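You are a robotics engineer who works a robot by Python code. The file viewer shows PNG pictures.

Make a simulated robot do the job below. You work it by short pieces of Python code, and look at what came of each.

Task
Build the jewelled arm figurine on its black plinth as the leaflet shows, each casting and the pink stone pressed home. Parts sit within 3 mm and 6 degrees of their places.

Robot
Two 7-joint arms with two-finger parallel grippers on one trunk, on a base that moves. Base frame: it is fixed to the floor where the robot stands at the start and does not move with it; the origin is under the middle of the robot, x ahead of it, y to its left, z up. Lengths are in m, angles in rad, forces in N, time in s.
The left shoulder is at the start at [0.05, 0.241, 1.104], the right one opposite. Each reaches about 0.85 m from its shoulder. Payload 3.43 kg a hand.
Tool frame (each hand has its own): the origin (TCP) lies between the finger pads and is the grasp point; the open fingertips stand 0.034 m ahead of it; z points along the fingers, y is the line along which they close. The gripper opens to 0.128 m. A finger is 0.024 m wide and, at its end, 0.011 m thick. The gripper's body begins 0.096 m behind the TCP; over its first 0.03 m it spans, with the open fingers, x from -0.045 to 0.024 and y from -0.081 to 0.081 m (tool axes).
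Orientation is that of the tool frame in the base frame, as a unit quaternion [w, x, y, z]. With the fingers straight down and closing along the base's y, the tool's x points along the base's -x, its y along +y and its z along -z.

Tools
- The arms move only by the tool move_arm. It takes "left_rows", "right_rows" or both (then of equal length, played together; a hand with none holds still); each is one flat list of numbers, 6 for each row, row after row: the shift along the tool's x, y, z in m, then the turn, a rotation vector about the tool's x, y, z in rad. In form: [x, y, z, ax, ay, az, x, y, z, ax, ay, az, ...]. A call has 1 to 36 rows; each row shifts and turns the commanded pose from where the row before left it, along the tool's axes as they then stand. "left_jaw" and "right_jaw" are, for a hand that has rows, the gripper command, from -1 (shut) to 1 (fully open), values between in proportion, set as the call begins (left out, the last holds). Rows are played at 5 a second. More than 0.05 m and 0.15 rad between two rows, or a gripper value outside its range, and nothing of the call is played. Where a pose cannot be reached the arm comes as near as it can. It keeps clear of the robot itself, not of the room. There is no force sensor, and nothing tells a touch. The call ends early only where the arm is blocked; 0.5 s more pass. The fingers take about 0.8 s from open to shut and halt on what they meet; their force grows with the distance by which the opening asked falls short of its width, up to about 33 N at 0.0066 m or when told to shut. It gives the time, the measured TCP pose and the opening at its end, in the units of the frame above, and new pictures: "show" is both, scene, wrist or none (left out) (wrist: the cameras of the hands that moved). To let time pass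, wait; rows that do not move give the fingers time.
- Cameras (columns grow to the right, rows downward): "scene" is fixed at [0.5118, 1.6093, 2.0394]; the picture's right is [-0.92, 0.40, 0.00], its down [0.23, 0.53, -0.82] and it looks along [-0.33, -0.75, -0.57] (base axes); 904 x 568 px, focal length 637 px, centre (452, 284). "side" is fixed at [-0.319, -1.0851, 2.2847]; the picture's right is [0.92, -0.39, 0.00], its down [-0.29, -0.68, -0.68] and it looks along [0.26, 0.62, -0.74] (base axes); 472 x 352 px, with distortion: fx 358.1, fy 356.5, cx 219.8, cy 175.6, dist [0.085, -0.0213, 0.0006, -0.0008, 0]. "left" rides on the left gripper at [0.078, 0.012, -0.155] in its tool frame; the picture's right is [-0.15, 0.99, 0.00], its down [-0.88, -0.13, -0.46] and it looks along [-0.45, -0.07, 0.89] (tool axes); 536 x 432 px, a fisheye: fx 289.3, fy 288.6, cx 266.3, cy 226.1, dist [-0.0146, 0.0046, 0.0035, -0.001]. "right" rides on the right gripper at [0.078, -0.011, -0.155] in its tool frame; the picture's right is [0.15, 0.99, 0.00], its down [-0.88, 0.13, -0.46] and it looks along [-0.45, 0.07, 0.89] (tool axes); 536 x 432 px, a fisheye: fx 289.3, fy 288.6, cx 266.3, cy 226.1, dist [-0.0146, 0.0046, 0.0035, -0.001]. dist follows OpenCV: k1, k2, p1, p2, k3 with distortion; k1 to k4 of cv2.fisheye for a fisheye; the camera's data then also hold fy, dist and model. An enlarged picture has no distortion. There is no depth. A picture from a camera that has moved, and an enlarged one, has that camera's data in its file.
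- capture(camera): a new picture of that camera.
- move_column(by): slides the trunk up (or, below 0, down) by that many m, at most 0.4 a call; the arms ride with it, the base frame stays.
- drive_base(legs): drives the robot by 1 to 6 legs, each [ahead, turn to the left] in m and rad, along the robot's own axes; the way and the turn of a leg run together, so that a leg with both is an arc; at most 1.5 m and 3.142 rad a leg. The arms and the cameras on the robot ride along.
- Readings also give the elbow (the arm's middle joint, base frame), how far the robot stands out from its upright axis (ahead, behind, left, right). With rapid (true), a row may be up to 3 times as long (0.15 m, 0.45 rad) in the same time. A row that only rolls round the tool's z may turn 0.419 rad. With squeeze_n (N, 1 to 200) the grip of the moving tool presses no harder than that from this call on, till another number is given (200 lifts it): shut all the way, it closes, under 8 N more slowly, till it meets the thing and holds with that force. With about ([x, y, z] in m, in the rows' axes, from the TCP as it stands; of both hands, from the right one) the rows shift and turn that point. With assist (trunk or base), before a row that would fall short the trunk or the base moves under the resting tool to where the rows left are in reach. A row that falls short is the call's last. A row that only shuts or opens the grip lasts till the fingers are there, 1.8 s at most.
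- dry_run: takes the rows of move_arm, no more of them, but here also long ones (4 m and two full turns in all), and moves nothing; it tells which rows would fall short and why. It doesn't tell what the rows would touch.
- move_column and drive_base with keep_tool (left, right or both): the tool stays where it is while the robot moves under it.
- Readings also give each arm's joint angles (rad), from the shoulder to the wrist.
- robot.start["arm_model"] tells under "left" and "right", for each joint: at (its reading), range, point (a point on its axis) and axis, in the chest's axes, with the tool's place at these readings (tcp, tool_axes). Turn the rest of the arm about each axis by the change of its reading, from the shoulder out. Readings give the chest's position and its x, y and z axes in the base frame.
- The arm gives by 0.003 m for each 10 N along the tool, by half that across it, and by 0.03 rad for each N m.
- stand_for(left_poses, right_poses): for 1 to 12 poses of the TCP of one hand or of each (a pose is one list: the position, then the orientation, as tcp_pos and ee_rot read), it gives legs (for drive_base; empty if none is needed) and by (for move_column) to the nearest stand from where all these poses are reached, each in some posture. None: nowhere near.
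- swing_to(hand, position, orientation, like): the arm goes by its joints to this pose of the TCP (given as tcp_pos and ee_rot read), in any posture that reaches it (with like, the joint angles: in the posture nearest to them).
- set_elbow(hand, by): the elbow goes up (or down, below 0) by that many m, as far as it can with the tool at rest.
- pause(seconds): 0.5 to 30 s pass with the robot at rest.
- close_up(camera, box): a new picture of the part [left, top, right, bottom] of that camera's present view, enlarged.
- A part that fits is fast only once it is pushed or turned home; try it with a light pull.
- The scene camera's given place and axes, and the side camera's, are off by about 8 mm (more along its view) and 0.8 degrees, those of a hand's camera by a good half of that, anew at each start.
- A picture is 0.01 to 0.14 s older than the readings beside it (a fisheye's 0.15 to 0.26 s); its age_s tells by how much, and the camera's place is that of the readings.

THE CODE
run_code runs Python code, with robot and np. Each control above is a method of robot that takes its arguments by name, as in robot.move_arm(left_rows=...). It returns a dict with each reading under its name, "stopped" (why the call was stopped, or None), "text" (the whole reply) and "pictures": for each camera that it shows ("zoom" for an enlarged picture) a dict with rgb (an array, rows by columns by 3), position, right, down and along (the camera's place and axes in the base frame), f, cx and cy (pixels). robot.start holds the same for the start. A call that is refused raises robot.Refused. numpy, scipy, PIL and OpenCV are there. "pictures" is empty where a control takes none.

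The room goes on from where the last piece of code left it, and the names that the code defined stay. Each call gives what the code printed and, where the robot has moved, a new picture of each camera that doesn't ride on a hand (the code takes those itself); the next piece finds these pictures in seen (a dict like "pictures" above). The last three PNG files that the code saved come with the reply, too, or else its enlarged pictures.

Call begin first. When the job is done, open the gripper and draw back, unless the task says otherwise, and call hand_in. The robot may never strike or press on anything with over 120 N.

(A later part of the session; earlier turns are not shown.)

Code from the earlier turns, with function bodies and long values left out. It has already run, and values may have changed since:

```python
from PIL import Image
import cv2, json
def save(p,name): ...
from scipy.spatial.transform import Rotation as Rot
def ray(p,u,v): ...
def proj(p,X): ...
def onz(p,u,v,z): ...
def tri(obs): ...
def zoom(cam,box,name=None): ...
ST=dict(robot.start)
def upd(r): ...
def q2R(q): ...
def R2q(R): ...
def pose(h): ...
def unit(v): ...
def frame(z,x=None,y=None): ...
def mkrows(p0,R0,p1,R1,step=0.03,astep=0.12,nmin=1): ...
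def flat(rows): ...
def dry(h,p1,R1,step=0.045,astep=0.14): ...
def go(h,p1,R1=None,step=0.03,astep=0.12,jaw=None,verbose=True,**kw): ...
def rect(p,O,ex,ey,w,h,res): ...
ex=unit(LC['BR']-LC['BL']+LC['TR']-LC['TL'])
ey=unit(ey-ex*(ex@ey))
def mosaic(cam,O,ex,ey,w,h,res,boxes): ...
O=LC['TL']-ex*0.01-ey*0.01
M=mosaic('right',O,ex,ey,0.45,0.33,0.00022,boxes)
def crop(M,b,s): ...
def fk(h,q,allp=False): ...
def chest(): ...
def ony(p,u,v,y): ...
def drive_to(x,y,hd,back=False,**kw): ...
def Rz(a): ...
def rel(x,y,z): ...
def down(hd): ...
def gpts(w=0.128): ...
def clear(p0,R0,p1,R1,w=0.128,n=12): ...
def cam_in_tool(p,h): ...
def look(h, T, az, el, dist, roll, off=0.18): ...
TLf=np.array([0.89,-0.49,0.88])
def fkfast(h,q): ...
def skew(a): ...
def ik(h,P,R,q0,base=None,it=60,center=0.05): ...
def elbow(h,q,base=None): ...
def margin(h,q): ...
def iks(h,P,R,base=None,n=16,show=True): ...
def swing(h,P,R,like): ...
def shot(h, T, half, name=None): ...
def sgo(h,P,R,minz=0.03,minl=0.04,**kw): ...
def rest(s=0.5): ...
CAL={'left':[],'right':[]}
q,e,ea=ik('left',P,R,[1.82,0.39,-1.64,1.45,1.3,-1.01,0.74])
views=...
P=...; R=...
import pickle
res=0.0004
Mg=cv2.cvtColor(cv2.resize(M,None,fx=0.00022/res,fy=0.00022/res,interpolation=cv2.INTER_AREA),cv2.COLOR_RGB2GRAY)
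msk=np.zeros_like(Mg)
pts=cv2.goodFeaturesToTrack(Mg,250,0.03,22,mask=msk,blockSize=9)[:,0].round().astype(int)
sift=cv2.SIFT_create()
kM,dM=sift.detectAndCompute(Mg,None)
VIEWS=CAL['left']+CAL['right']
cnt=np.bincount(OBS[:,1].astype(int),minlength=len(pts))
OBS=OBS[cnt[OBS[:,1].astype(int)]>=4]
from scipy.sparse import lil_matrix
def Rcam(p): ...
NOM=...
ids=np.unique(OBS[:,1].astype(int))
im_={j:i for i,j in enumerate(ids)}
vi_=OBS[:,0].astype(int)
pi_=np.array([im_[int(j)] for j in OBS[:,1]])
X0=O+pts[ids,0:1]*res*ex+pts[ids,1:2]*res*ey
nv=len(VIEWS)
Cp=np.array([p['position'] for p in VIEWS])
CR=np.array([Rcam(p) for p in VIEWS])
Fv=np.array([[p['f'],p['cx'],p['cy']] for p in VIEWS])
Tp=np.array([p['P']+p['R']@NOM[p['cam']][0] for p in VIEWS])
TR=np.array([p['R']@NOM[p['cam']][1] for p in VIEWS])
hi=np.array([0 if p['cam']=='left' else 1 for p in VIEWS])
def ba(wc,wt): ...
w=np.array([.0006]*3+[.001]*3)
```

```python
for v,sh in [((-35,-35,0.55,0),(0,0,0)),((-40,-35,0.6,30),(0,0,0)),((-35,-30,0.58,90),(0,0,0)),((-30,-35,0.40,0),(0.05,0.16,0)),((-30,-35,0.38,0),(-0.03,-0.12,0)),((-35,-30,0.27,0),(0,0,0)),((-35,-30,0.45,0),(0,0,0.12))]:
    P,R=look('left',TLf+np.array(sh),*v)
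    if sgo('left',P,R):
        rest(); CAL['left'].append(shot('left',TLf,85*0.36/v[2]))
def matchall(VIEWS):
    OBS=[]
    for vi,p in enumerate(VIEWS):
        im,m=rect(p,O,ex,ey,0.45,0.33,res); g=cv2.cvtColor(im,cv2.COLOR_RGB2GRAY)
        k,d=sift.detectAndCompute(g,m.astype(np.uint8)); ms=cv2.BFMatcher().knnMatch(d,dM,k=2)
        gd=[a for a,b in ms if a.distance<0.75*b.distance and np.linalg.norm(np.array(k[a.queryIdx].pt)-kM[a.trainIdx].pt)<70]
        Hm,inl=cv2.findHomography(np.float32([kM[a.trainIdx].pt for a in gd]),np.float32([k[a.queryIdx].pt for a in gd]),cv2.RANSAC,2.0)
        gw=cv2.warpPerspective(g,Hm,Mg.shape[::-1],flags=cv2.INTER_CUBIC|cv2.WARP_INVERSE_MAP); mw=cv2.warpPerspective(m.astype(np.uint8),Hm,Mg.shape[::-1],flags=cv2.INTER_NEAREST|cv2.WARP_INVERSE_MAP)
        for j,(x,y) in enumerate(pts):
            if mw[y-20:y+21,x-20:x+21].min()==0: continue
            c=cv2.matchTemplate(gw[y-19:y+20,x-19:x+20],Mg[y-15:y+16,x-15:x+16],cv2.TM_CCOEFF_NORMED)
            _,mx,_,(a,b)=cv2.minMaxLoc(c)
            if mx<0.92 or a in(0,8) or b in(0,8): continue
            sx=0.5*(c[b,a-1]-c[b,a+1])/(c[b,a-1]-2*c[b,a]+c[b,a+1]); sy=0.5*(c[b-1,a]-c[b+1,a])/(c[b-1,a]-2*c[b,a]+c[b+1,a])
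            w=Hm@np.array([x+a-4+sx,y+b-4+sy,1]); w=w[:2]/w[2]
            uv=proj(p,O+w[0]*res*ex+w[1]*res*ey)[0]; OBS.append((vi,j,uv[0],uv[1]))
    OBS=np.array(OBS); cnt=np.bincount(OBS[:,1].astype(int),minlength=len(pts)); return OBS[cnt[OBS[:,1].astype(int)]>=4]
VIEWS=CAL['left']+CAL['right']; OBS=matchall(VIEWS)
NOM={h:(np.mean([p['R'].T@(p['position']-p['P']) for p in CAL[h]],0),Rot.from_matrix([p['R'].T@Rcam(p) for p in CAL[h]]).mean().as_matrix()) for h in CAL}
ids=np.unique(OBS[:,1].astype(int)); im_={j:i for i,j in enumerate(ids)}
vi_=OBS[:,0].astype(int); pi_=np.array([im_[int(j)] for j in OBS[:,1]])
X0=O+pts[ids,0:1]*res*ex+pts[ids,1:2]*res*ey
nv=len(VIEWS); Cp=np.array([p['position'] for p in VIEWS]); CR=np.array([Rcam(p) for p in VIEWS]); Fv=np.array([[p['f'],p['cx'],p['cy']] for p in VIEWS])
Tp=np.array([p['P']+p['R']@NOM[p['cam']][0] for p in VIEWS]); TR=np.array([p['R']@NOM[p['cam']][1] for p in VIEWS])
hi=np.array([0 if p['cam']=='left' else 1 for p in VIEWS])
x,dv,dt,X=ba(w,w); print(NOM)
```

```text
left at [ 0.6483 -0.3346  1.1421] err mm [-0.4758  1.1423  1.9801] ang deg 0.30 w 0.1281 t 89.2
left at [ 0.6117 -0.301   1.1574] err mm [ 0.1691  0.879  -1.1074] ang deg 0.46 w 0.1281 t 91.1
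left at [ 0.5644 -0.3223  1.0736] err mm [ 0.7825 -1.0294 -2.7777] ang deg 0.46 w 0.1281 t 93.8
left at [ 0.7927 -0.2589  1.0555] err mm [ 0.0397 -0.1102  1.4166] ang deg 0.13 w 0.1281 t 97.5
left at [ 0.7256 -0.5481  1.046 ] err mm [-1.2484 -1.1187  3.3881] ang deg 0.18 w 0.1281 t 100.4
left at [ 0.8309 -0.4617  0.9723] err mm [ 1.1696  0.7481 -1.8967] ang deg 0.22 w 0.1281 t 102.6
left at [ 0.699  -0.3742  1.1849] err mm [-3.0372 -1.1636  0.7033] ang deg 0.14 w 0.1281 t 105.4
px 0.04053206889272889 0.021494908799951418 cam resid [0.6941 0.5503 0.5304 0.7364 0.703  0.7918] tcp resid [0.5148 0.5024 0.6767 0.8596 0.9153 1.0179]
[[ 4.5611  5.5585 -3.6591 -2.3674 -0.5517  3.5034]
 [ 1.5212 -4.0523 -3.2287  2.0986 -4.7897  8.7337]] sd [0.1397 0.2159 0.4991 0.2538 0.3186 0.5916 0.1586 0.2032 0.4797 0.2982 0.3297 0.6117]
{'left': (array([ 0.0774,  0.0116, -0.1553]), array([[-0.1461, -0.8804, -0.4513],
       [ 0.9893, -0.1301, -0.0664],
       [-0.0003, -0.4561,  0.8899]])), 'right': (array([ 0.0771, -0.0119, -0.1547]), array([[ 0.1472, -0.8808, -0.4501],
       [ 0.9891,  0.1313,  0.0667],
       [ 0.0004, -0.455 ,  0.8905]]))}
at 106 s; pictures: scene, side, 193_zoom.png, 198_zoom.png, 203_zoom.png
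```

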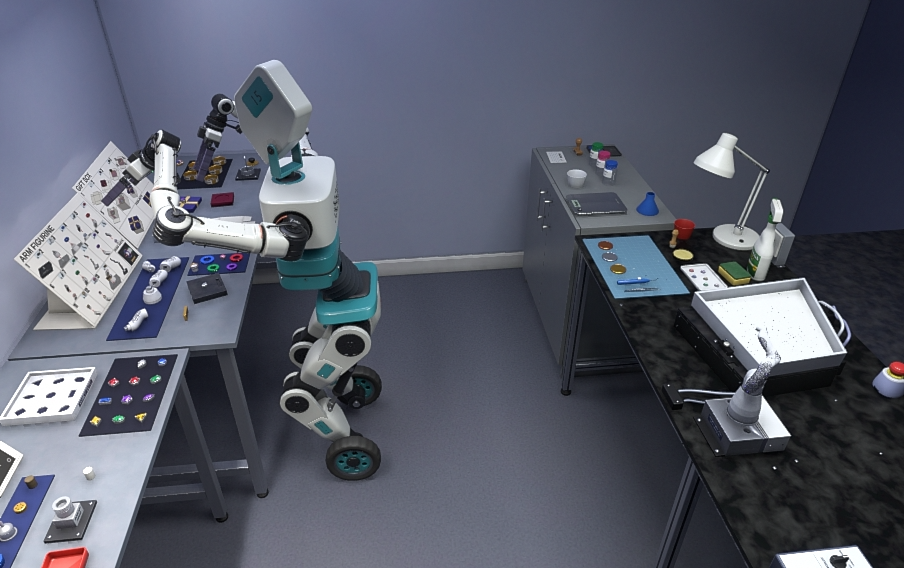

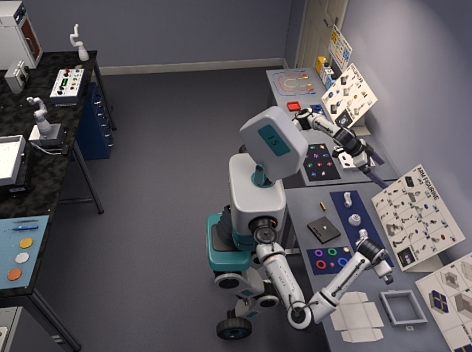

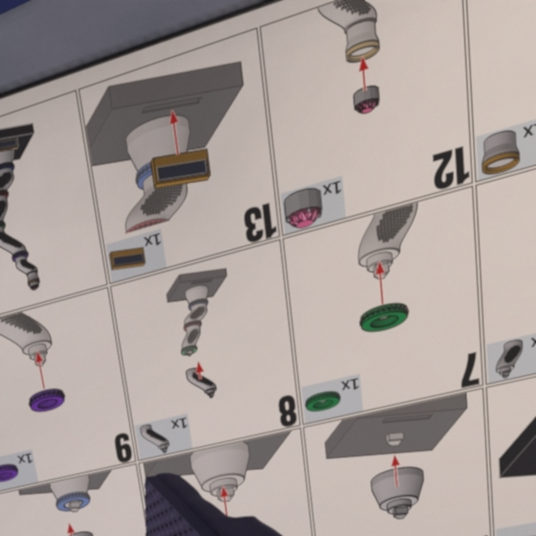

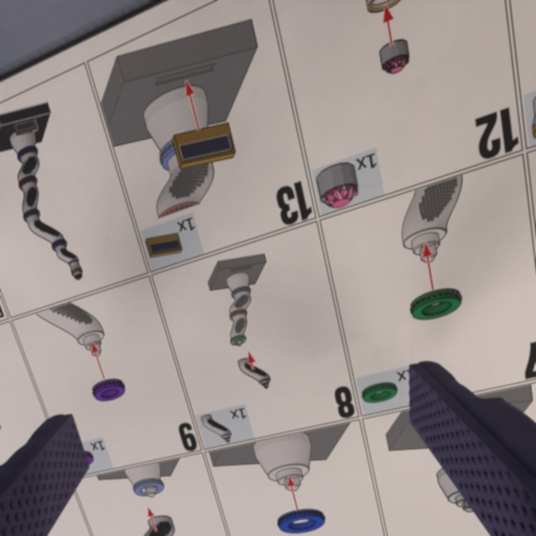

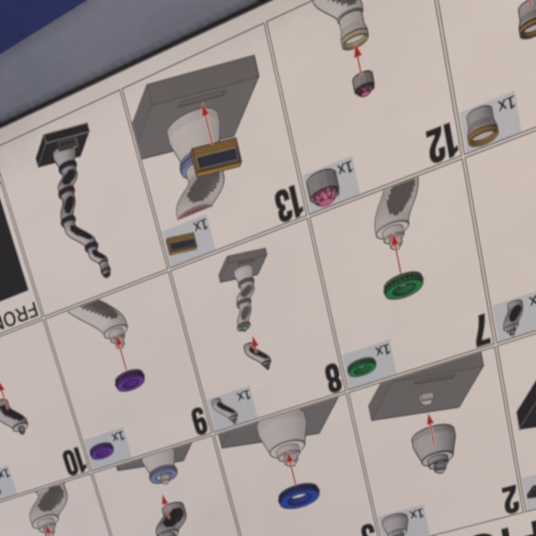

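```python
he=x[:12].reshape(2,6); LEAFX=X.copy()
HE={h:(NOM[h][0]+NOM[h][1]@he[i,:3],NOM[h][1]@Rot.from_rotvec(he[i,3:]).as_matrix()) for i,h in enumerate(('left','right'))}
print(HE)
def setcam(p,P,R):
    p=dict(p); p['position']=np.array(P); p['right'],p['down'],p['along']=R[:,0].copy(),R[:,1].copy(),R[:,2].copy(); return p
FIX={}
def fix(p,h):
    if h not in HE:
        p=setcam(p,*FIX[h]) if h in FIX else dict(p); p['cam']=h; return p
    P,R=pose(h); R2=Rcam(p)@NOM[h][1].T; P2=p['position']-R2@NOM[h][0]
    Rm=Rot.from_matrix([R,R2]).mean().as_matrix(); Pm=(P+P2)/2
    q=setcam(p,Pm+Rm@HE[h][0],Rm@HE[h][1]); q['P'],q['R'],q['cam']=Pm,Rm,h; return q
def intool(p): return setcam(p,*HE[p['cam']])
def cap(h,name=None):
    p=fix(robot.capture(camera=h)['pictures'][h],h)
    if name: save(p,name)
    return p
def shot(h,T,half,name=None):
    p=cap(h); u,v=proj(p,T)[0]; H,W=p['rgb'].shape[:2]
    hw=half if h in HE else half*W/H
    u=np.clip(u,hw,W-hw); v=np.clip(v,half,H-half)
    return fix(zoom(h,[u-hw,v-half,u+hw,v+half],name),h)
PLc=np.array([0.567,-0.348,0.79])
SV={}
P,R=look('left',PLc,-50,-88,0.27,0); print(P)
if sgo('left',P,R):
    rest(); cap('left','a.png'); SV['pl1']=shot('left',PLc,85,'b.png'); SV['pl1z']=shot('left',PLc,36,'c.png')
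```

```text
{'left': (array([ 0.0735,  0.0157, -0.1611]), array([[-0.1494, -0.8788, -0.4533],
       [ 0.9888, -0.1334, -0.0673],
       [-0.0014, -0.4582,  0.8888]])), 'right': (array([ 0.0824, -0.0112, -0.1557]), array([[ 0.1374, -0.883 , -0.4489],
       [ 0.9905,  0.1228,  0.0616],
       [ 0.0007, -0.4531,  0.8915]]))}
[ 0.587  -0.3905  0.8952]
left at [ 0.5922 -0.3885  0.8919] err mm [ 5.2441  1.9512 -3.2866] ang deg 0.09 w 0.1281 t 108.6
at 109 s; pictures: scene, side, a.png, b.png, c.png
```

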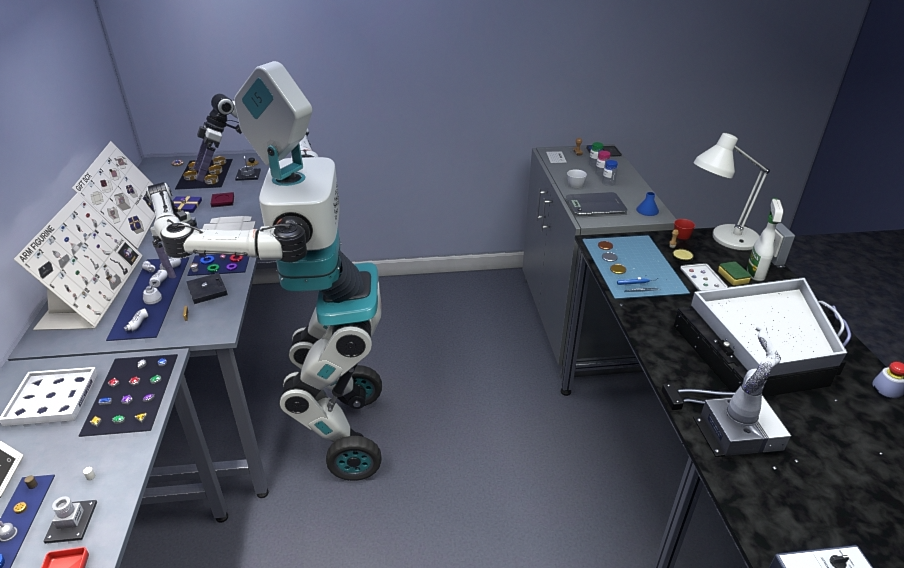

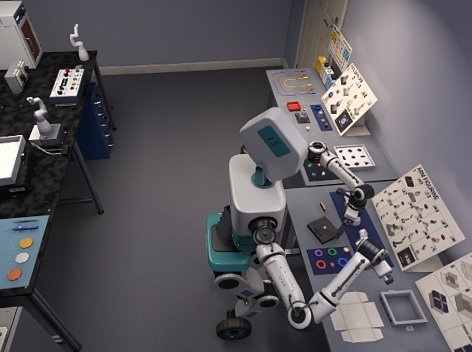

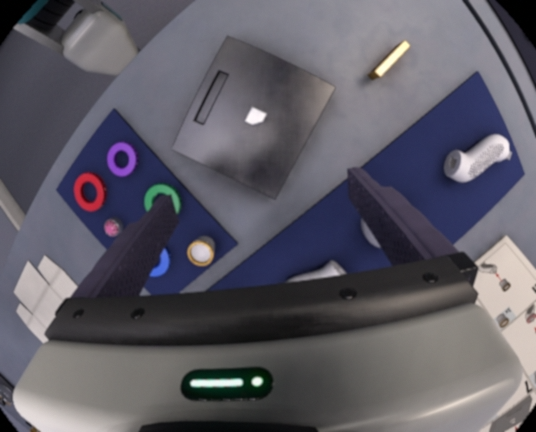

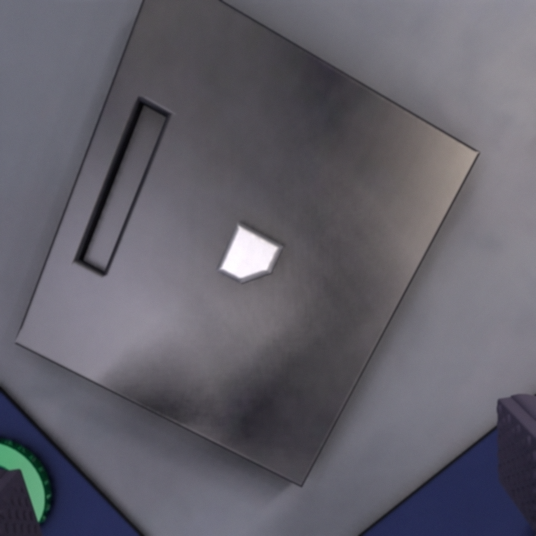

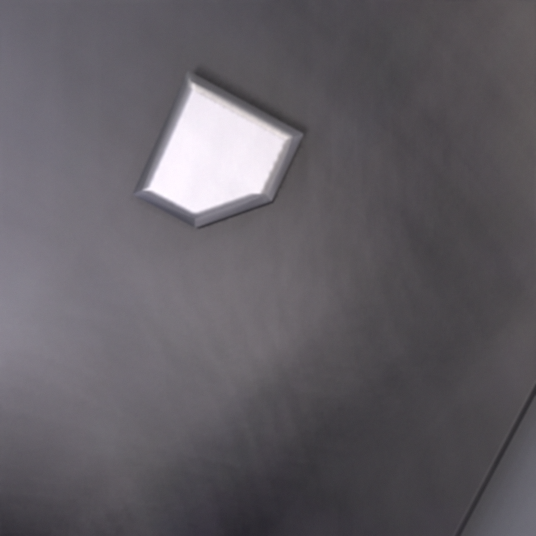

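```python
Bc=np.array([0.7345,-0.352,0.80])
def visit(h,T,v,key,halves,names=None,**kw):
    P,R=look(h,T,*v)
    if not sgo(h,P,R,**kw): return False
    rest()
    for i,(TT,hf) in enumerate(halves):
        SV[key+str(i)]=shot(h,TT,hf,names[i] if names else None)
    return True
visit('left',Bc,(-50,-80,0.28,0),'bt',[(Bc,45)],['a.png'])
visit('left',(Bc+PLc)/2,(-85,-35,0.30,0),'ob',[(Bc,45),(PLc,85)],['b.png','c.png'])
```

```text
left at [ 0.7407 -0.3801  0.9219] err mm [-2.9462  1.4687  1.5779] ang deg 0.34 w 0.1281 t 110.8
left at [ 0.6323 -0.272   0.9133] err mm [ 0.5892 -1.9347  1.5742] ang deg 0.54 w 0.1281 t 113.5
at 114 s; pictures: scene, side, a.png, b.png, c.png
```

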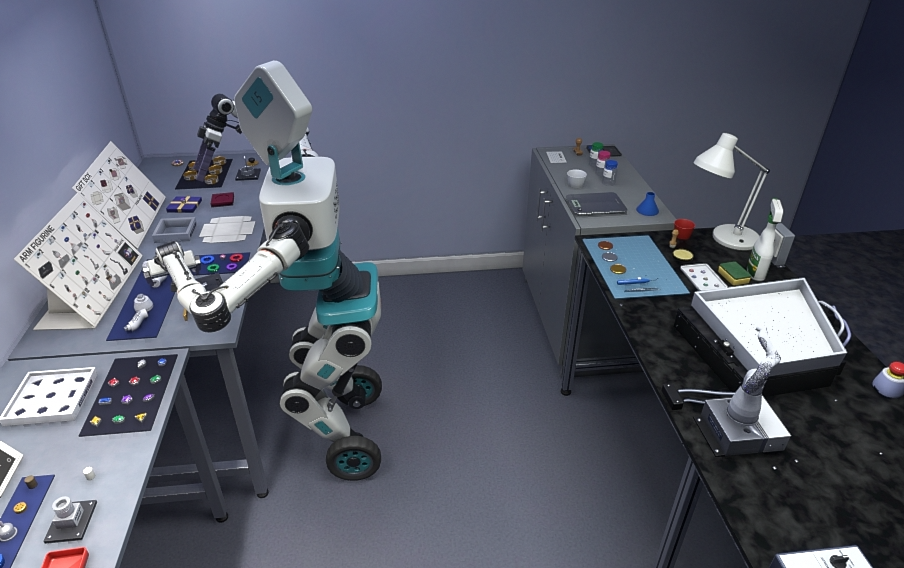

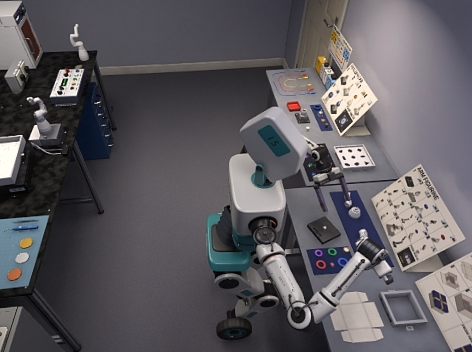

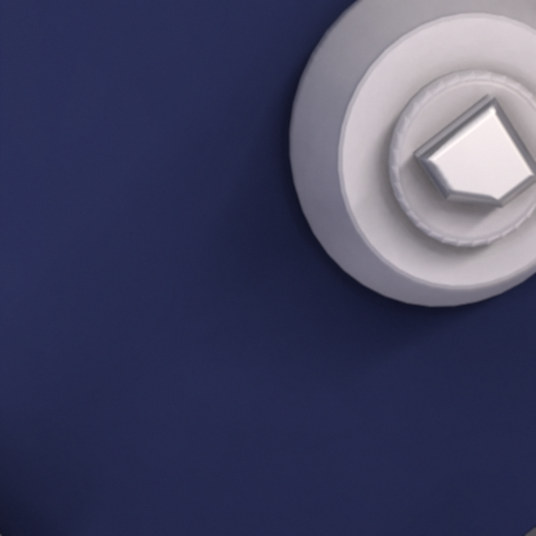

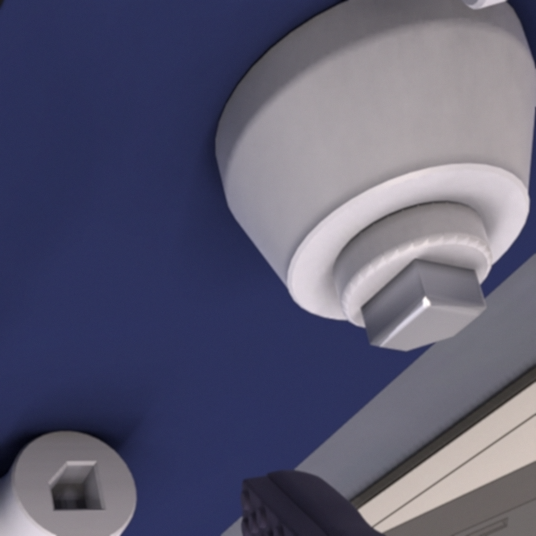

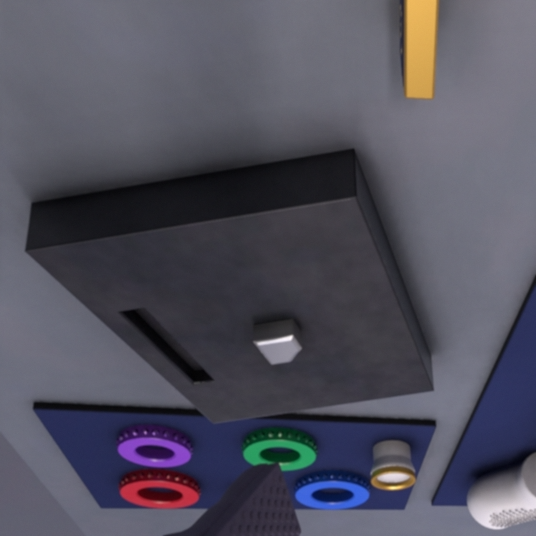

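```python
print(ST['left_elbow'],ST['left_joint angles'])
def virt(p,T,span,size=700,up=(0,0,1),size_y=None):
    o=np.array(p['position']); a=unit(np.array(T)-o); d=np.linalg.norm(np.array(T)-o); up=np.array(up,float)
    dn=unit(-up+a*(up@a)); rt=np.cross(dn,a); f=size*d/span; sy=size_y or size
    q=dict(position=o,right=rt,down=dn,along=a,f=f,cx=(size-1)/2,cy=(sy-1)/2)
    us,vs=np.meshgrid((np.arange(size)-q['cx'])/f,(np.arange(sy)-q['cy'])/f)
    uv=proj(p,o+a+us.reshape(-1,1)*rt+vs.reshape(-1,1)*dn).astype(np.float32)
    q['rgb']=cv2.remap(p['rgb'],uv[:,0].reshape(us.shape),uv[:,1].reshape(us.shape),cv2.INTER_CUBIC)
    for k in('P','R','cam'):
        if k in p: q[k]=p[k]
    return q
bp,_=tri([(SV['bt0'],480,155),(SV['ob0'],425,323)]); print('base peg',bp,_)
A=SV['pl1']; B=SV['ob1']
cs={}
for n,a,b in [('peg',(250,253),(278,350)),('backL',(479,153),(357,196)),('backR',(303,486),(433,390)),('frontR',(16,343),(213,423)),('slotFL',(139,97),(120,312)),('slotBL',(171,114),(143,309)),('slotBR',(105,275),(213,380)),('slotFR',(75,262),(193,382))]:
    cs[n],e=tri([(A,*a),(B,*b)]); print(n,cs[n],e)
print('frontL',onz(B,26,250,cs['backL'][2]))
X=cs['backL']; 
for z in(0.75,0.755,0.76,0.765): print(z,proj(B,[X[0],X[1],z]))
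SV['ob0']=shot('left',bp-[0,0,0.025],50)
save(virt(SV['ob0'],bp-[0,0,0.025],0.1),'a.png')
```

```text
[0.5449, 0.1873, 1.0559] [1.285, 1.018, -1.307, 2.103, 1.522, -0.881, -0.105]
base peg [ 0.7492 -0.3136  0.8367] [0.0007 0.0007]
peg [ 0.554  -0.3373  0.8098] [0.0001 0.0001]
backL [ 0.5996 -0.2755  0.8   ] [0.0003 0.0003]
backR [ 0.6091 -0.3937  0.8007] [0. 0.]
frontR [ 0.5003 -0.4026  0.801 ] [0.0001 0.0001]
slotFL [ 0.5022 -0.317   0.801 ] [0.0003 0.0003]
slotBL [ 0.5122 -0.3157  0.8017] [0.0005 0.0005]
slotBR [ 0.5157 -0.3677  0.8002] [0.0005 0.0005]
slotFR [ 0.5055 -0.3695  0.7989] [0.0001 0.0001]
frontL [ 0.4902 -0.2844  0.8   ]
0.75 [[350.4936  79.8341]]
0.755 [[351.0163  90.7453]]
0.76 [[351.546  101.8048]]
0.765 [[352.083  113.0157]]
at 114 s; pictures: a.png
```

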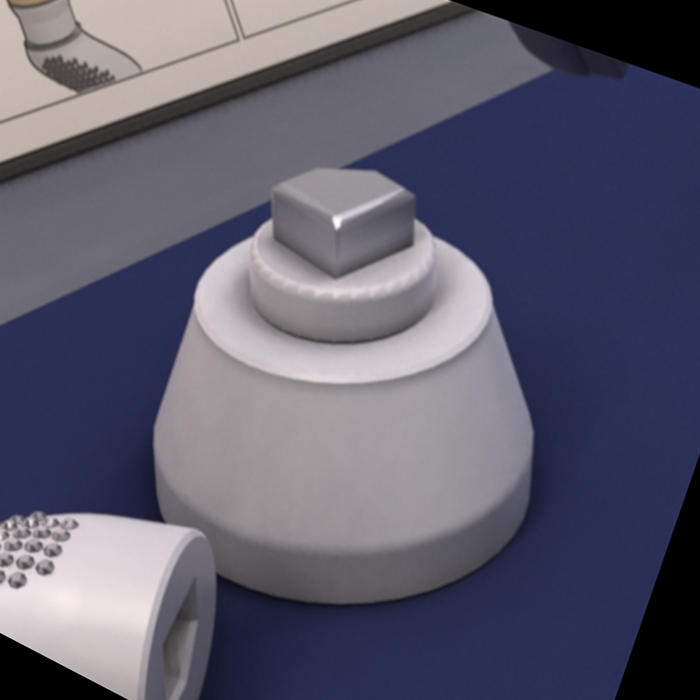

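```python
ZT=0.783
from scipy.ndimage import map_coordinates,gaussian_filter
def loft(rings,cap=True):
    n=len(rings[0]); V=np.vstack(rings); F=[]
    for k in range(len(rings)-1):
        for i in range(n):
            j=(i+1)%n; F+=[[k*n+i,k*n+j,(k+1)*n+j],[k*n+i,(k+1)*n+j,(k+1)*n+i]]
    if cap:
        o=(len(rings)-1)*n
        for i in range(1,n-1): F+=[[0,i+1,i],[o,o+i,o+i+1]]
    return V,np.array(F)
def circ(r,z,c=(0,0),N=48):
    a=np.arange(N)*2*np.pi/N; return np.stack([c[0]+r*np.cos(a),c[1]+r*np.sin(a),np.full(N,z)],1)
def lathe(prof,c=(0,0),N=48): return loft([circ(r,z,c,N) for r,z in prof])
def pent(a,c,z,ins=0,o=(0,0)):
    # x = back, y = left; corner cut at back right. counter-clockwise
    a2=a-ins; c2=c-ins*(2-np.sqrt(2))
    return np.array([[-a2,a2,z],[-a2,-a2,z],[a2-c2,-a2,z],[a2,-a2+c2,z],[a2,a2,z]])+[o[0],o[1],0]
def pegm(a,c,z0,z1,ch,o=(0,0)): return loft([pent(a,c,z0,0,o),pent(a,c,z1-ch,0,o),pent(a,c,z1,ch,o)])
def boxm(x0,x1,y0,y1,z0,z1): return loft([np.array([[x0,y0,z],[x1,y0,z],[x1,y1,z],[x0,y1,z]]) for z in(z0,z1)])
def join(ms,noedge=()):
    V=[];F=[];U=[];o=0
    for i,(v,f) in enumerate(ms): V.append(v);F.append(f+o);U.append(np.full(len(f),i not in noedge));o+=len(v)
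    return np.vstack(V),np.vstack(F),np.concatenate(U)
def topo(F):
    d={}
    for i,f in enumerate(F):
        for a,b in((f[0],f[1]),(f[1],f[2]),(f[2],f[0])): d.setdefault((min(a,b),max(a,b)),[]).append(i)
    E=np.array([k for k,v in d.items() if len(v)==2]); A=np.array([v for v in d.values() if len(v)==2]); return E,A
def occl(o,X,V,F):
    D=X-o; L=np.linalg.norm(D,axis=1); D=D/L[:,None]; a=V[F[:,0]]; e1=V[F[:,1]]-a; e2=V[F[:,2]]-a; s=o-a
    n=np.cross(e1,e2); det=-(D@n.T); det[np.abs(det)<1e-16]=1e-16
    u=(D@np.cross(e2,s).T)/det; v=(D@np.cross(s,e1).T)/det; t=(s*n).sum(1)[None]/det
    return ((u>=0)&(v>=0)&(u+v<=1)&(t>0)&(t<L[:,None]-0.0012)).any(1)
def samples(p,V,F,U,E,A,sp=5,crease=25):
    n=np.cross(V[F[:,1]]-V[F[:,0]],V[F[:,2]]-V[F[:,0]]); n/=np.maximum(np.linalg.norm(n,axis=1),1e-15)[:,None]
    fc=((p['position']-V[F[:,0]])*n).sum(1)>0; f0,f1=fc[A[:,0]],fc[A[:,1]]
    cr=(n[A[:,0]]*n[A[:,1]]).sum(1)<np.cos(np.radians(crease))
    Es=E[((f0!=f1)|(cr&(f0|f1)))&U[A[:,0]]]; uv=proj(p,V); L=np.linalg.norm(uv[Es[:,0]]-uv[Es[:,1]],axis=1)
    k=np.where(L<1.5,0,np.clip(np.round(L/sp),1,150)).astype(int); I=np.repeat(np.arange(len(Es)),k); t=np.concatenate([(np.arange(m)+0.5)/m for m in k if m>0])
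    a,b=Es[I,0],Es[I,1]; X=V[a]*(1-t[:,None])+V[b]*t[:,None]; u=proj(p,X); H,W=p['rgb'].shape[:2]
    ok=(u[:,0]>8)&(u[:,0]<W-8)&(u[:,1]>8)&(u[:,1]<H-8); ok[ok]&=~occl(p['position'],X[ok],V,F)
    if 'mask' in p: ok[ok]&=p['mask'][u[ok,1].astype(int),u[ok,0].astype(int)]
    d=uv[b]-uv[a]; d/=np.linalg.norm(d,axis=1)[:,None]
    return a[ok],b[ok],t[ok],u[ok],np.stack([-d[ok,1],d[ok,0]],1)
def findedge(p,u,n,rng,gmin=1.2):
    if '_g' not in p: p['_g']=gaussian_filter(np.sqrt(p['rgb'].astype(np.float32))*16,(0.8,0.8,0))
    s=np.arange(-rng-1,rng+1.01,0.5); tg=np.stack([n[:,1],-n[:,0]],1); pr=0
    for o in(-1.5,0,1.5):
        c=u[:,None,:]+n[:,None,:]*s[None,:,None]+tg[:,None,:]*o
        pr=pr+np.stack([map_coordinates(p['_g'][:,:,k],[c[...,1],c[...,0]],order=1,mode='nearest') for k in range(3)],-1)/3
    g=np.sqrt(((pr[:,2:]-pr[:,:-2])**2).mean(-1)); s=s[1:-1]
    pk=(g[:,1:-1]>=g[:,:-2])&(g[:,1:-1]>g[:,2:]); sc=np.sqrt(g[:,1:-1])*pk*np.exp(-0.5*(s[1:-1]/(0.6*rng))**2)
    i=sc.argmax(1)+1; r=np.arange(len(u)); g0,g1,g2=g[r,i-1],g[r,i],g[r,i+1]
    off=s[i]+0.25*np.clip((g0-g2)/np.minimum(g0-2*g1+g2,-1e-6),-2,2)
    return off,np.where((sc.max(1)>0)&(g1>gmin),np.minimum(g1/5,1),0)
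def place(V,d):
    if 'R0' in d: R=d['R0']@Rot.from_rotvec([d.get('rx',0),d.get('ry',0),d.get('yaw',0)]).as_matrix()
    else: R=Rot.from_rotvec([d.get('rx',0),d.get('ry',0),0]).as_matrix()@Rz(d.get('yaw',0))
    return V@R.T+[d['x'],d['y'],d['z']]
def Rof(d): return (place(np.eye(3),d)-[d['x'],d['y'],d['z']]).T
def Pof(d): return np.array([d['x'],d['y'],d['z']])
def fit(model,d,free,views,rngs=(10,7,5,3,3),shift=0.0,verbose=True,prior=None,sp=5):
    d=dict(d); d0=dict(d); V,F,U=model(d); E,A=topo(F); sh=np.zeros((len(views),3))
    for rng in rngs:
        V=place(model(d)[0],d); M_=[]
        for p,s_ in zip(views,sh):
            a,b,t,u,n=samples(p,V+s_,F,U,E,A,sp); off,w=findedge(p,u,n,rng); M_.append((a,b,t[:,None],u+n*off[:,None],n,w))
        def resid(x):
            dd=dict(d); dd.update(zip(free,x[:len(free)])); V=place(model(dd)[0],dd); s=x[len(free):].reshape(-1,3)
            return np.concatenate([((proj(p,V[a]*(1-t)+V[b]*t+s_)-u)*n).sum(1) for p,s_,(a,b,t,u,n,w) in zip(views,s,M_)])
        w0=np.concatenate([m[5] for m in M_]); x=np.r_[[d[k] for k in free],sh.ravel()]; x0=np.r_[[d0[k] for k in free],0*sh.ravel()]
        sg=np.r_[[(prior or {}).get(k,0.3 if k in('yaw','rx','ry') else 0.005) for k in free],np.full(sh.size,max(shift,1e-7))]
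        J=np.stack([(resid(x+1e-6*e)-resid(x))/1e-6 for e in np.eye(len(x))],1)
        for it in range(4):
            r=resid(x); w=w0/(1+(r/(0.3*rng))**2)/4; Hs=J.T@(J*w[:,None])+np.diag(1/sg**2)
            x=x-np.linalg.solve(Hs,J.T@(w*r)+(x-x0)/sg**2)
        d.update(zip(free,x[:len(free)])); sh=x[len(free):].reshape(-1,3)
    r=resid(x); sd=np.sqrt(np.diag(np.linalg.inv(Hs))); d['_sh']=sh
    if verbose:
        print('fit n',int((w0>0).sum()),'/',len(w0),'med %.2f px'%np.median(np.abs(r[w0>0])),' '.join(('%s=%.2f(%.2f)deg'%(k,np.degrees(d[k]),np.degrees(s)) if k in('yaw','rx','ry') else '%s=%.2f(%.2f)'%(k,d[k]*1000,s*1000)) for k,s in zip(free,sd)))
        if shift: print('  shifts',(sh*1000).round(2).tolist())
    return d
def over(p,items,sh=(0,0,0),im=None):
    im=p['rgb'].copy() if im is None else im
    for k,(model,d) in enumerate(items):
        V,F,U=model(d); E,A=topo(F); a,b,t,u,n=samples(p,place(V,d)+np.array(sh),F,U,E,A,6)
        for q in u: cv2.circle(im,(int(round(q[0]*16)),int(round(q[1]*16))),12,[(255,0,0),(0,255,0),(255,200,0)][k%3],-1,cv2.LINE_AA,4)
    return im
def sheet(ims,name,cols=3):
    H=max(i.shape[0] for i in ims); W=max(i.shape[1] for i in ims); cols=min(cols,len(ims)); rows=-(-len(ims)//cols); S=np.zeros((rows*H,cols*W,3),np.uint8)
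    for k,i in enumerate(ims): S[(k//cols)*H:(k//cols)*H+i.shape[0],(k%cols)*W:(k%cols)*W+i.shape[1]]=i
    Image.fromarray(S).save(name)
def showfit(model,d,views,name,cols=3):
    sh=d.get('_sh',None); sh=sh if sh is not None and len(sh)==len(views) else np.zeros((len(views),3))
    sheet([over(p,[(model,d)],s) for p,s in zip(views,sh)],name,cols)
def m_plinth(d):
    return join([boxm(d['xf'],d['xb'],-d['hw'],d['hw'],-d['H'],0),pegm(d['a'],d['c'],0,d['ph'],d['ch']),boxm(d['s0'],d['s1'],-d['sw'],d['sw'],0,1e-5)])
PLd=dict(x=0.554,y=-0.3373,z=0.8005,yaw=np.radians(4.7),xf=-0.059,xb=0.0505,hw=0.0595,H=0.02,a=0.0075,c=0.0065,ph=0.0093,ch=0.001,s0=-0.051,s1=-0.0405,sw=0.0265)
vs=[SV['pl1'],SV['pl1z'],SV['ob1']]
PLd=fit(m_plinth,PLd,[k for k in PLd],vs,shift=0.0005)
showfit(m_plinth,PLd,vs,'a.png')
```

```text
fit n 1118 / 1178 med 0.26 px x=554.50(0.31) y=-337.86(0.34) z=800.75(0.63) yaw=4.66(0.06)deg xf=-59.65(0.20) xb=49.80(0.15) hw=59.64(0.16) H=19.63(0.15) a=7.11(0.05) c=6.14(0.16) ph=9.36(0.27) ch=0.67(0.05) s0=-50.98(0.20) s1=-40.88(0.17) sw=26.07(0.20)
  shifts [[-0.52, -0.57, -0.74], [-0.01, 0.53, 0.28], [0.53, 0.04, 0.46]]
at 114 s; pictures: a.png
```

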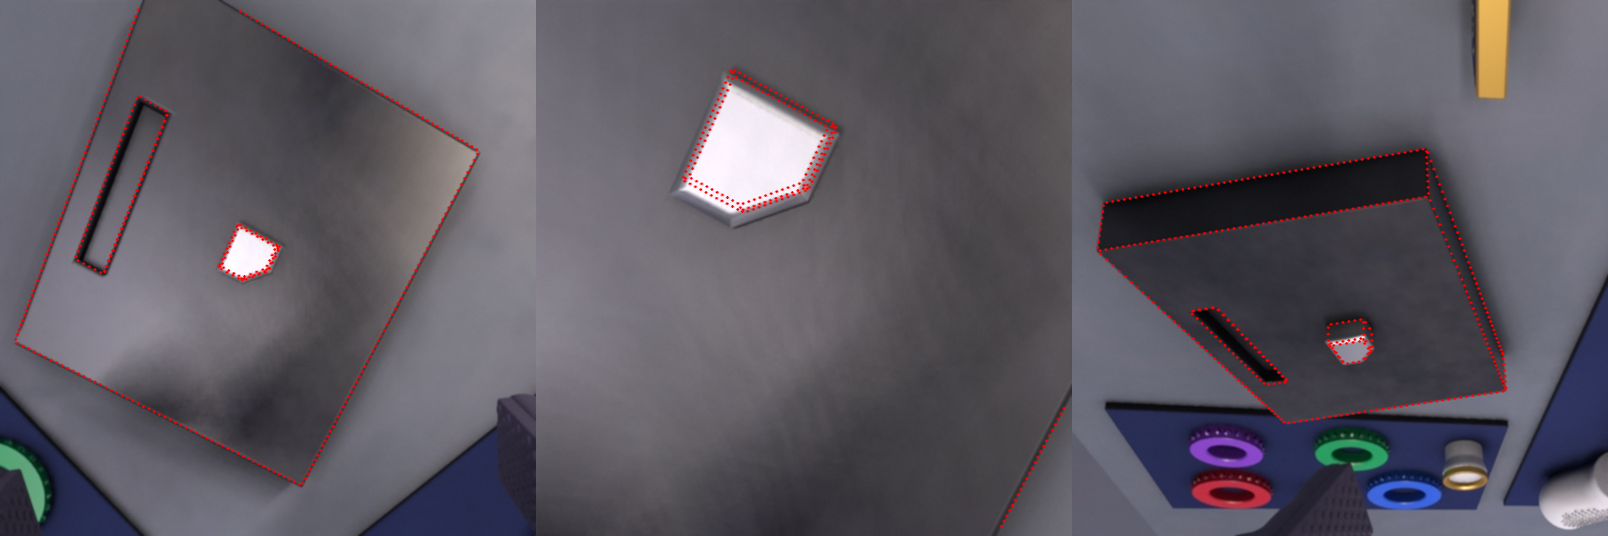

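```python
def fit(model,d,free,views,rngs=(10,7,5,3,3),shift=0.0,verbose=True,prior=None,sp=5):
    d=dict(d); d0=dict(d); V,F,U=model(d); E,A=topo(F)
    keys=[tuple(np.round(p['position'],5)) for p in views]; uk=list(dict.fromkeys(keys)); gi=[uk.index(k) for k in keys]; sh=np.zeros((len(uk),3))
    for rng in rngs:
        V=place(model(d)[0],d); M_=[]
        for p,g in zip(views,gi):
            a,b,t,u,n=samples(p,V+sh[g],F,U,E,A,sp); off,w=findedge(p,u,n,rng); M_.append((a,b,t[:,None],u+n*off[:,None],n,w))
        def resid(x):
            dd=dict(d); dd.update(zip(free,x[:len(free)])); V=place(model(dd)[0],dd); s=x[len(free):].reshape(-1,3)
            return np.concatenate([((proj(p,V[a]*(1-t)+V[b]*t+s[g])-u)*n).sum(1) for p,g,(a,b,t,u,n,w) in zip(views,gi,M_)])
        w0=np.concatenate([m[5] for m in M_]); x=np.r_[[d[k] for k in free],sh.ravel()]; x0=np.r_[[d0[k] for k in free],0*sh.ravel()]
        sg=np.r_[[(prior or {}).get(k,0.3 if k in('yaw','rx','ry') else 0.005) for k in free],np.full(sh.size,max(shift,1e-7))]
        r0=resid(x); J=np.stack([(resid(x+1e-6*e)-r0)/1e-6 for e in np.eye(len(x))],1)
        for it in range(4):
            r=resid(x); w=w0/(1+(r/(0.3*rng))**2)/4; Hs=J.T@(J*w[:,None])+np.diag(1/sg**2)
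            x=x-np.linalg.solve(Hs,J.T@(w*r)+(x-x0)/sg**2)
        d.update(zip(free,x[:len(free)])); sh=x[len(free):].reshape(-1,3)
    r=resid(x); sd=np.sqrt(np.diag(np.linalg.inv(Hs))); d['_sh']=sh[gi]; d['_score']=float((w0*np.exp(-0.5*r**2)).mean())
    if verbose:
        print('fit n',int((w0>0).sum()),'/',len(w0),'med %.2f px sc %.2f'%(np.median(np.abs(r[w0>0])),d['_score']),' '.join(('%s=%.2f(%.2f)deg'%(k,np.degrees(d[k]),np.degrees(s)) if k in('yaw','rx','ry') else '%s=%.2f(%.2f)'%(k,d[k]*1000,s*1000)) for k,s in zip(free,sd)))
        if shift: print('  shifts',(sh*1000).round(2).tolist())
    return d
print([onz(SV['pl1z'],u,v,0.809) for u,v in [(191,72),(136,193),(197,228),(274,201),(304,134)]])
PLd.update(x=0.5540,y=-0.3385,a=0.008,c=0.0072,ch=0.001,xf=-0.0592,xb=0.0503)
PLd=fit(m_plinth,PLd,[k for k in PLd if k[0]!='_'],vs,shift=0.0005,rngs=(6,4,3,3))
showfit(m_plinth,PLd,vs,'a.png')
cs=[onz(SV['bt0'],u,v,0.836) for u,v in [(492,97),(537,178),(500,207),(450,200),(415,153)]]; print(cs)
```

```text
[array([ 0.5465, -0.3315,  0.809 ]), array([ 0.5477, -0.347 ,  0.809 ]), array([ 0.5563, -0.3466,  0.809 ]), array([ 0.5629, -0.3388,  0.809 ]), array([ 0.5621, -0.3302,  0.809 ])]
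fit n 1187 / 1209 med 0.25 px sc 0.78 x=554.43(0.38) y=-338.58(0.47) z=800.42(0.69) yaw=4.62(0.05)deg xf=-59.82(0.18) xb=50.21(0.15) hw=59.69(0.17) H=19.70(0.15) a=7.70(0.04) c=6.83(0.10) ph=9.66(0.21) ch=0.93(0.04) s0=-51.16(0.18) s1=-41.05(0.14) sw=26.15(0.19)
  shifts [[-0.17, 0.01, -0.08], [0.17, -0.01, 0.08]]
[array([ 0.7455, -0.3064,  0.836 ]), array([ 0.7581, -0.3121,  0.836 ]), array([ 0.7557, -0.3184,  0.836 ]), array([ 0.7485, -0.3216,  0.836 ]), array([ 0.7401, -0.3188,  0.836 ])]
at 114 s; pictures: a.png
```

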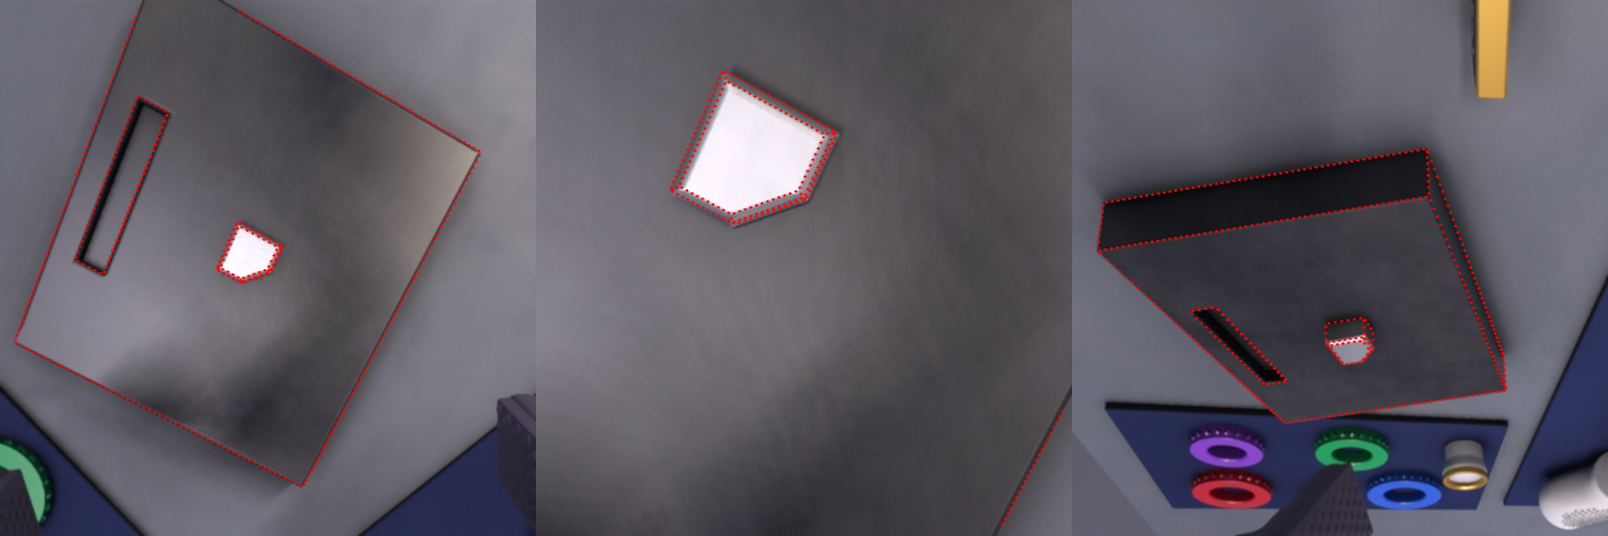

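```python
def m_base(d):
    return join([lathe([(d['r0'],0),(d['r0'],d['h1']),(d['r1'],d['h2'])]),lathe([(d['rc'],d['h2']),(d['rc'],d['h3']-d['cc']),(d['rc']-d['cc'],d['h3'])]),pegm(d['a'],d['c'],d['h3'],d['h4'],d['ch'])])
Bd=dict(x=0.7492,y=-0.3153,z=0.783,yaw=np.radians(-24),r0=0.028,h1=0.008,r1=0.0205,h2=0.036,rc=0.0125,h3=0.044,cc=0.001,a=0.007,c=0.006,h4=0.0535,ch=0.001)
vs=[SV['bt0'],SV['ob0']]
Bd=fit(m_base,Bd,[k for k in Bd if k[0]!='_'],vs,shift=0.0005,rngs=(16,12,8,6,4,3))
showfit(m_base,Bd,vs,'a.png')
C3c=np.array([0.80,-0.20,0.797]); NPc=np.array([0.612,-0.195,0.80])
visit('left',NPc,(-60,-80,0.28,0),'np',[(NPc,55)],['b.png'])
visit('left',C3c,(-30,-80,0.28,0),'c3t',[(C3c,70)],['c.png'])
```

```text
fit n 848 / 902 med 0.47 px sc 0.67 x=750.23(0.42) y=-314.76(0.47) z=786.58(0.77) yaw=-18.95(0.57)deg r0=27.97(0.10) h1=9.42(0.45) r1=20.96(0.07) h2=32.75(0.17) rc=12.93(0.06) h3=40.56(0.18) cc=-0.01(0.06) a=6.01(0.06) c=6.54(0.19) h4=49.78(0.22) ch=-0.01(0.07)
  shifts [[-0.49, -0.41, -0.54], [0.5, 0.41, 0.58]]
left at [ 0.6157 -0.2257  0.9215] err mm [-0.1727  0.0077  1.1779] ang deg 0.45 w 0.1281 t 115.9
left at [ 0.8193 -0.2242  0.9142] err mm [ 0.5923  0.4573 -3.1221] ang deg 0.45 w 0.1281 t 118.4
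at 119 s; pictures: scene, side, a.png, b.png, c.png
```

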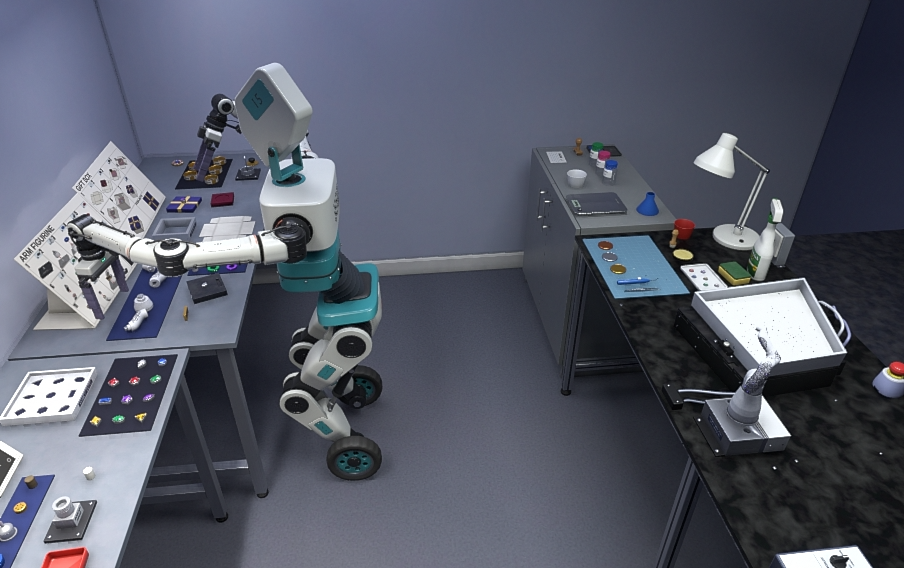

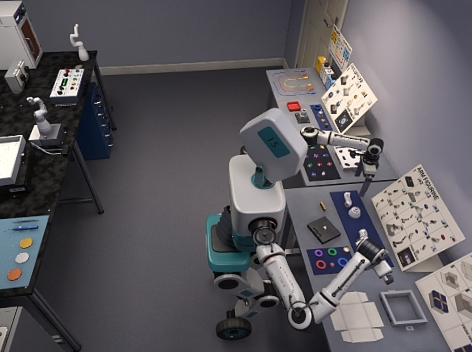

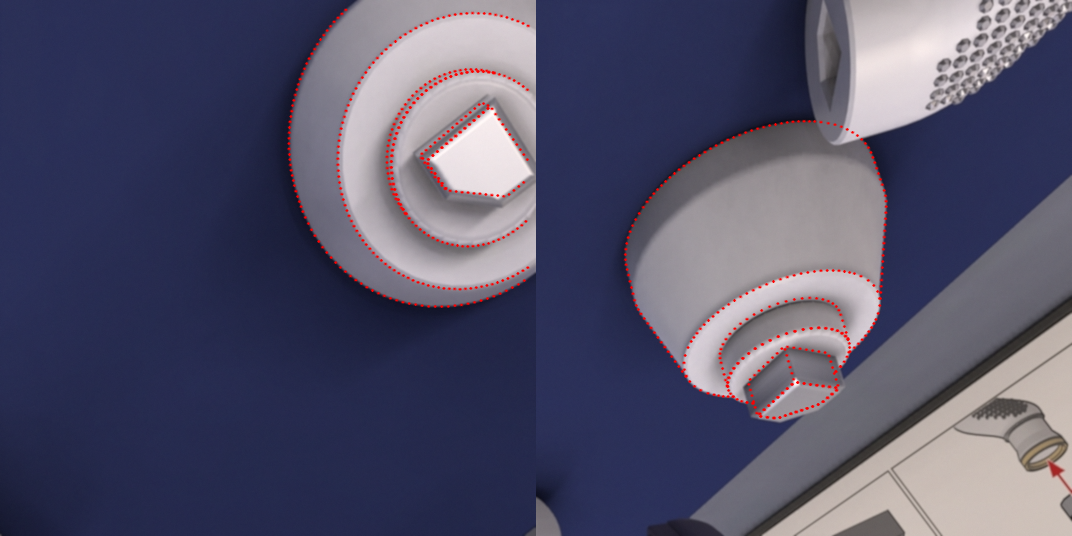

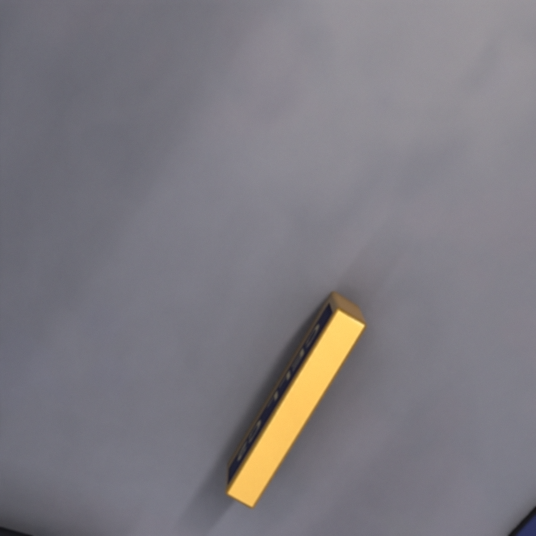

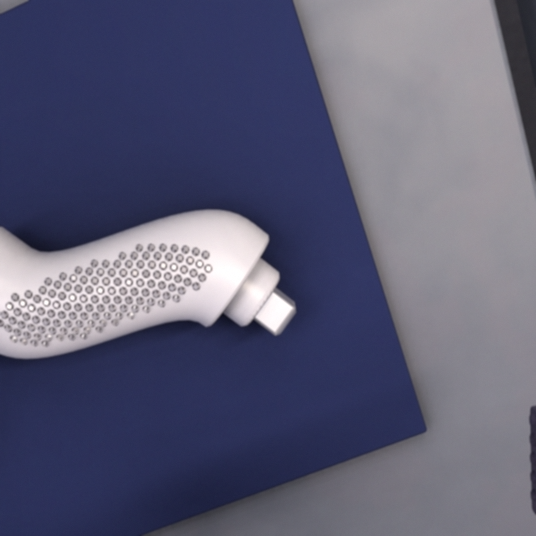

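```python
Bd.update(yaw=np.radians(-23),a=0.007,c=0.0062,ch=0.001,cc=0.001,h4=0.0505,h3=0.0415,x=0.7498,y=-0.3150)
Bd=fit(m_base,Bd,[k for k in Bd if k[0]!='_' and k not in('ch','cc')],vs,shift=0.0005,rngs=(5,4,3,3))
showfit(m_base,Bd,vs,'a.png')
C3c=onz(SV['c3t0'],110,300,0.80); print(C3c)
SV['c3t0']=shot('left',C3c,72)
visit('left',C3c,(-100,-45,0.28,0),'c3o',[(C3c,72)])
visit('left',C3c,(25,-45,0.28,0),'c3p',[(C3c,72)])
sheet([virt(SV['c3t0'],C3c,0.14,up=(1,0,0))['rgb']]+[virt(SV[k],C3c,0.14)['rgb'] for k in('c3o0','c3p0') if k in SV],'b.png')
```

```text
fit n 937 / 977 med 0.34 px sc 0.69 x=750.24(0.42) y=-314.74(0.47) z=786.75(0.77) yaw=-21.58(0.42)deg r0=27.99(0.09) h1=9.16(0.43) r1=20.97(0.07) h2=32.71(0.16) rc=12.84(0.05) h3=41.70(0.18) a=6.98(0.04) c=7.01(0.14) h4=50.89(0.21)
  shifts [[-0.48, -0.41, -0.46], [0.48, 0.41, 0.46]]
[ 0.7725 -0.2347  0.8   ]
left at [ 0.7679 -0.188   0.9153] err mm [-0.6967 -0.3533  0.3738] ang deg 0.54 w 0.1281 t 121.8
left at [ 0.7363 -0.265   0.9164] err mm [ 0.1072 -0.1539  1.4738] ang deg 0.31 w 0.1281 t 126.7
at 127 s; pictures: scene, side, a.png
```

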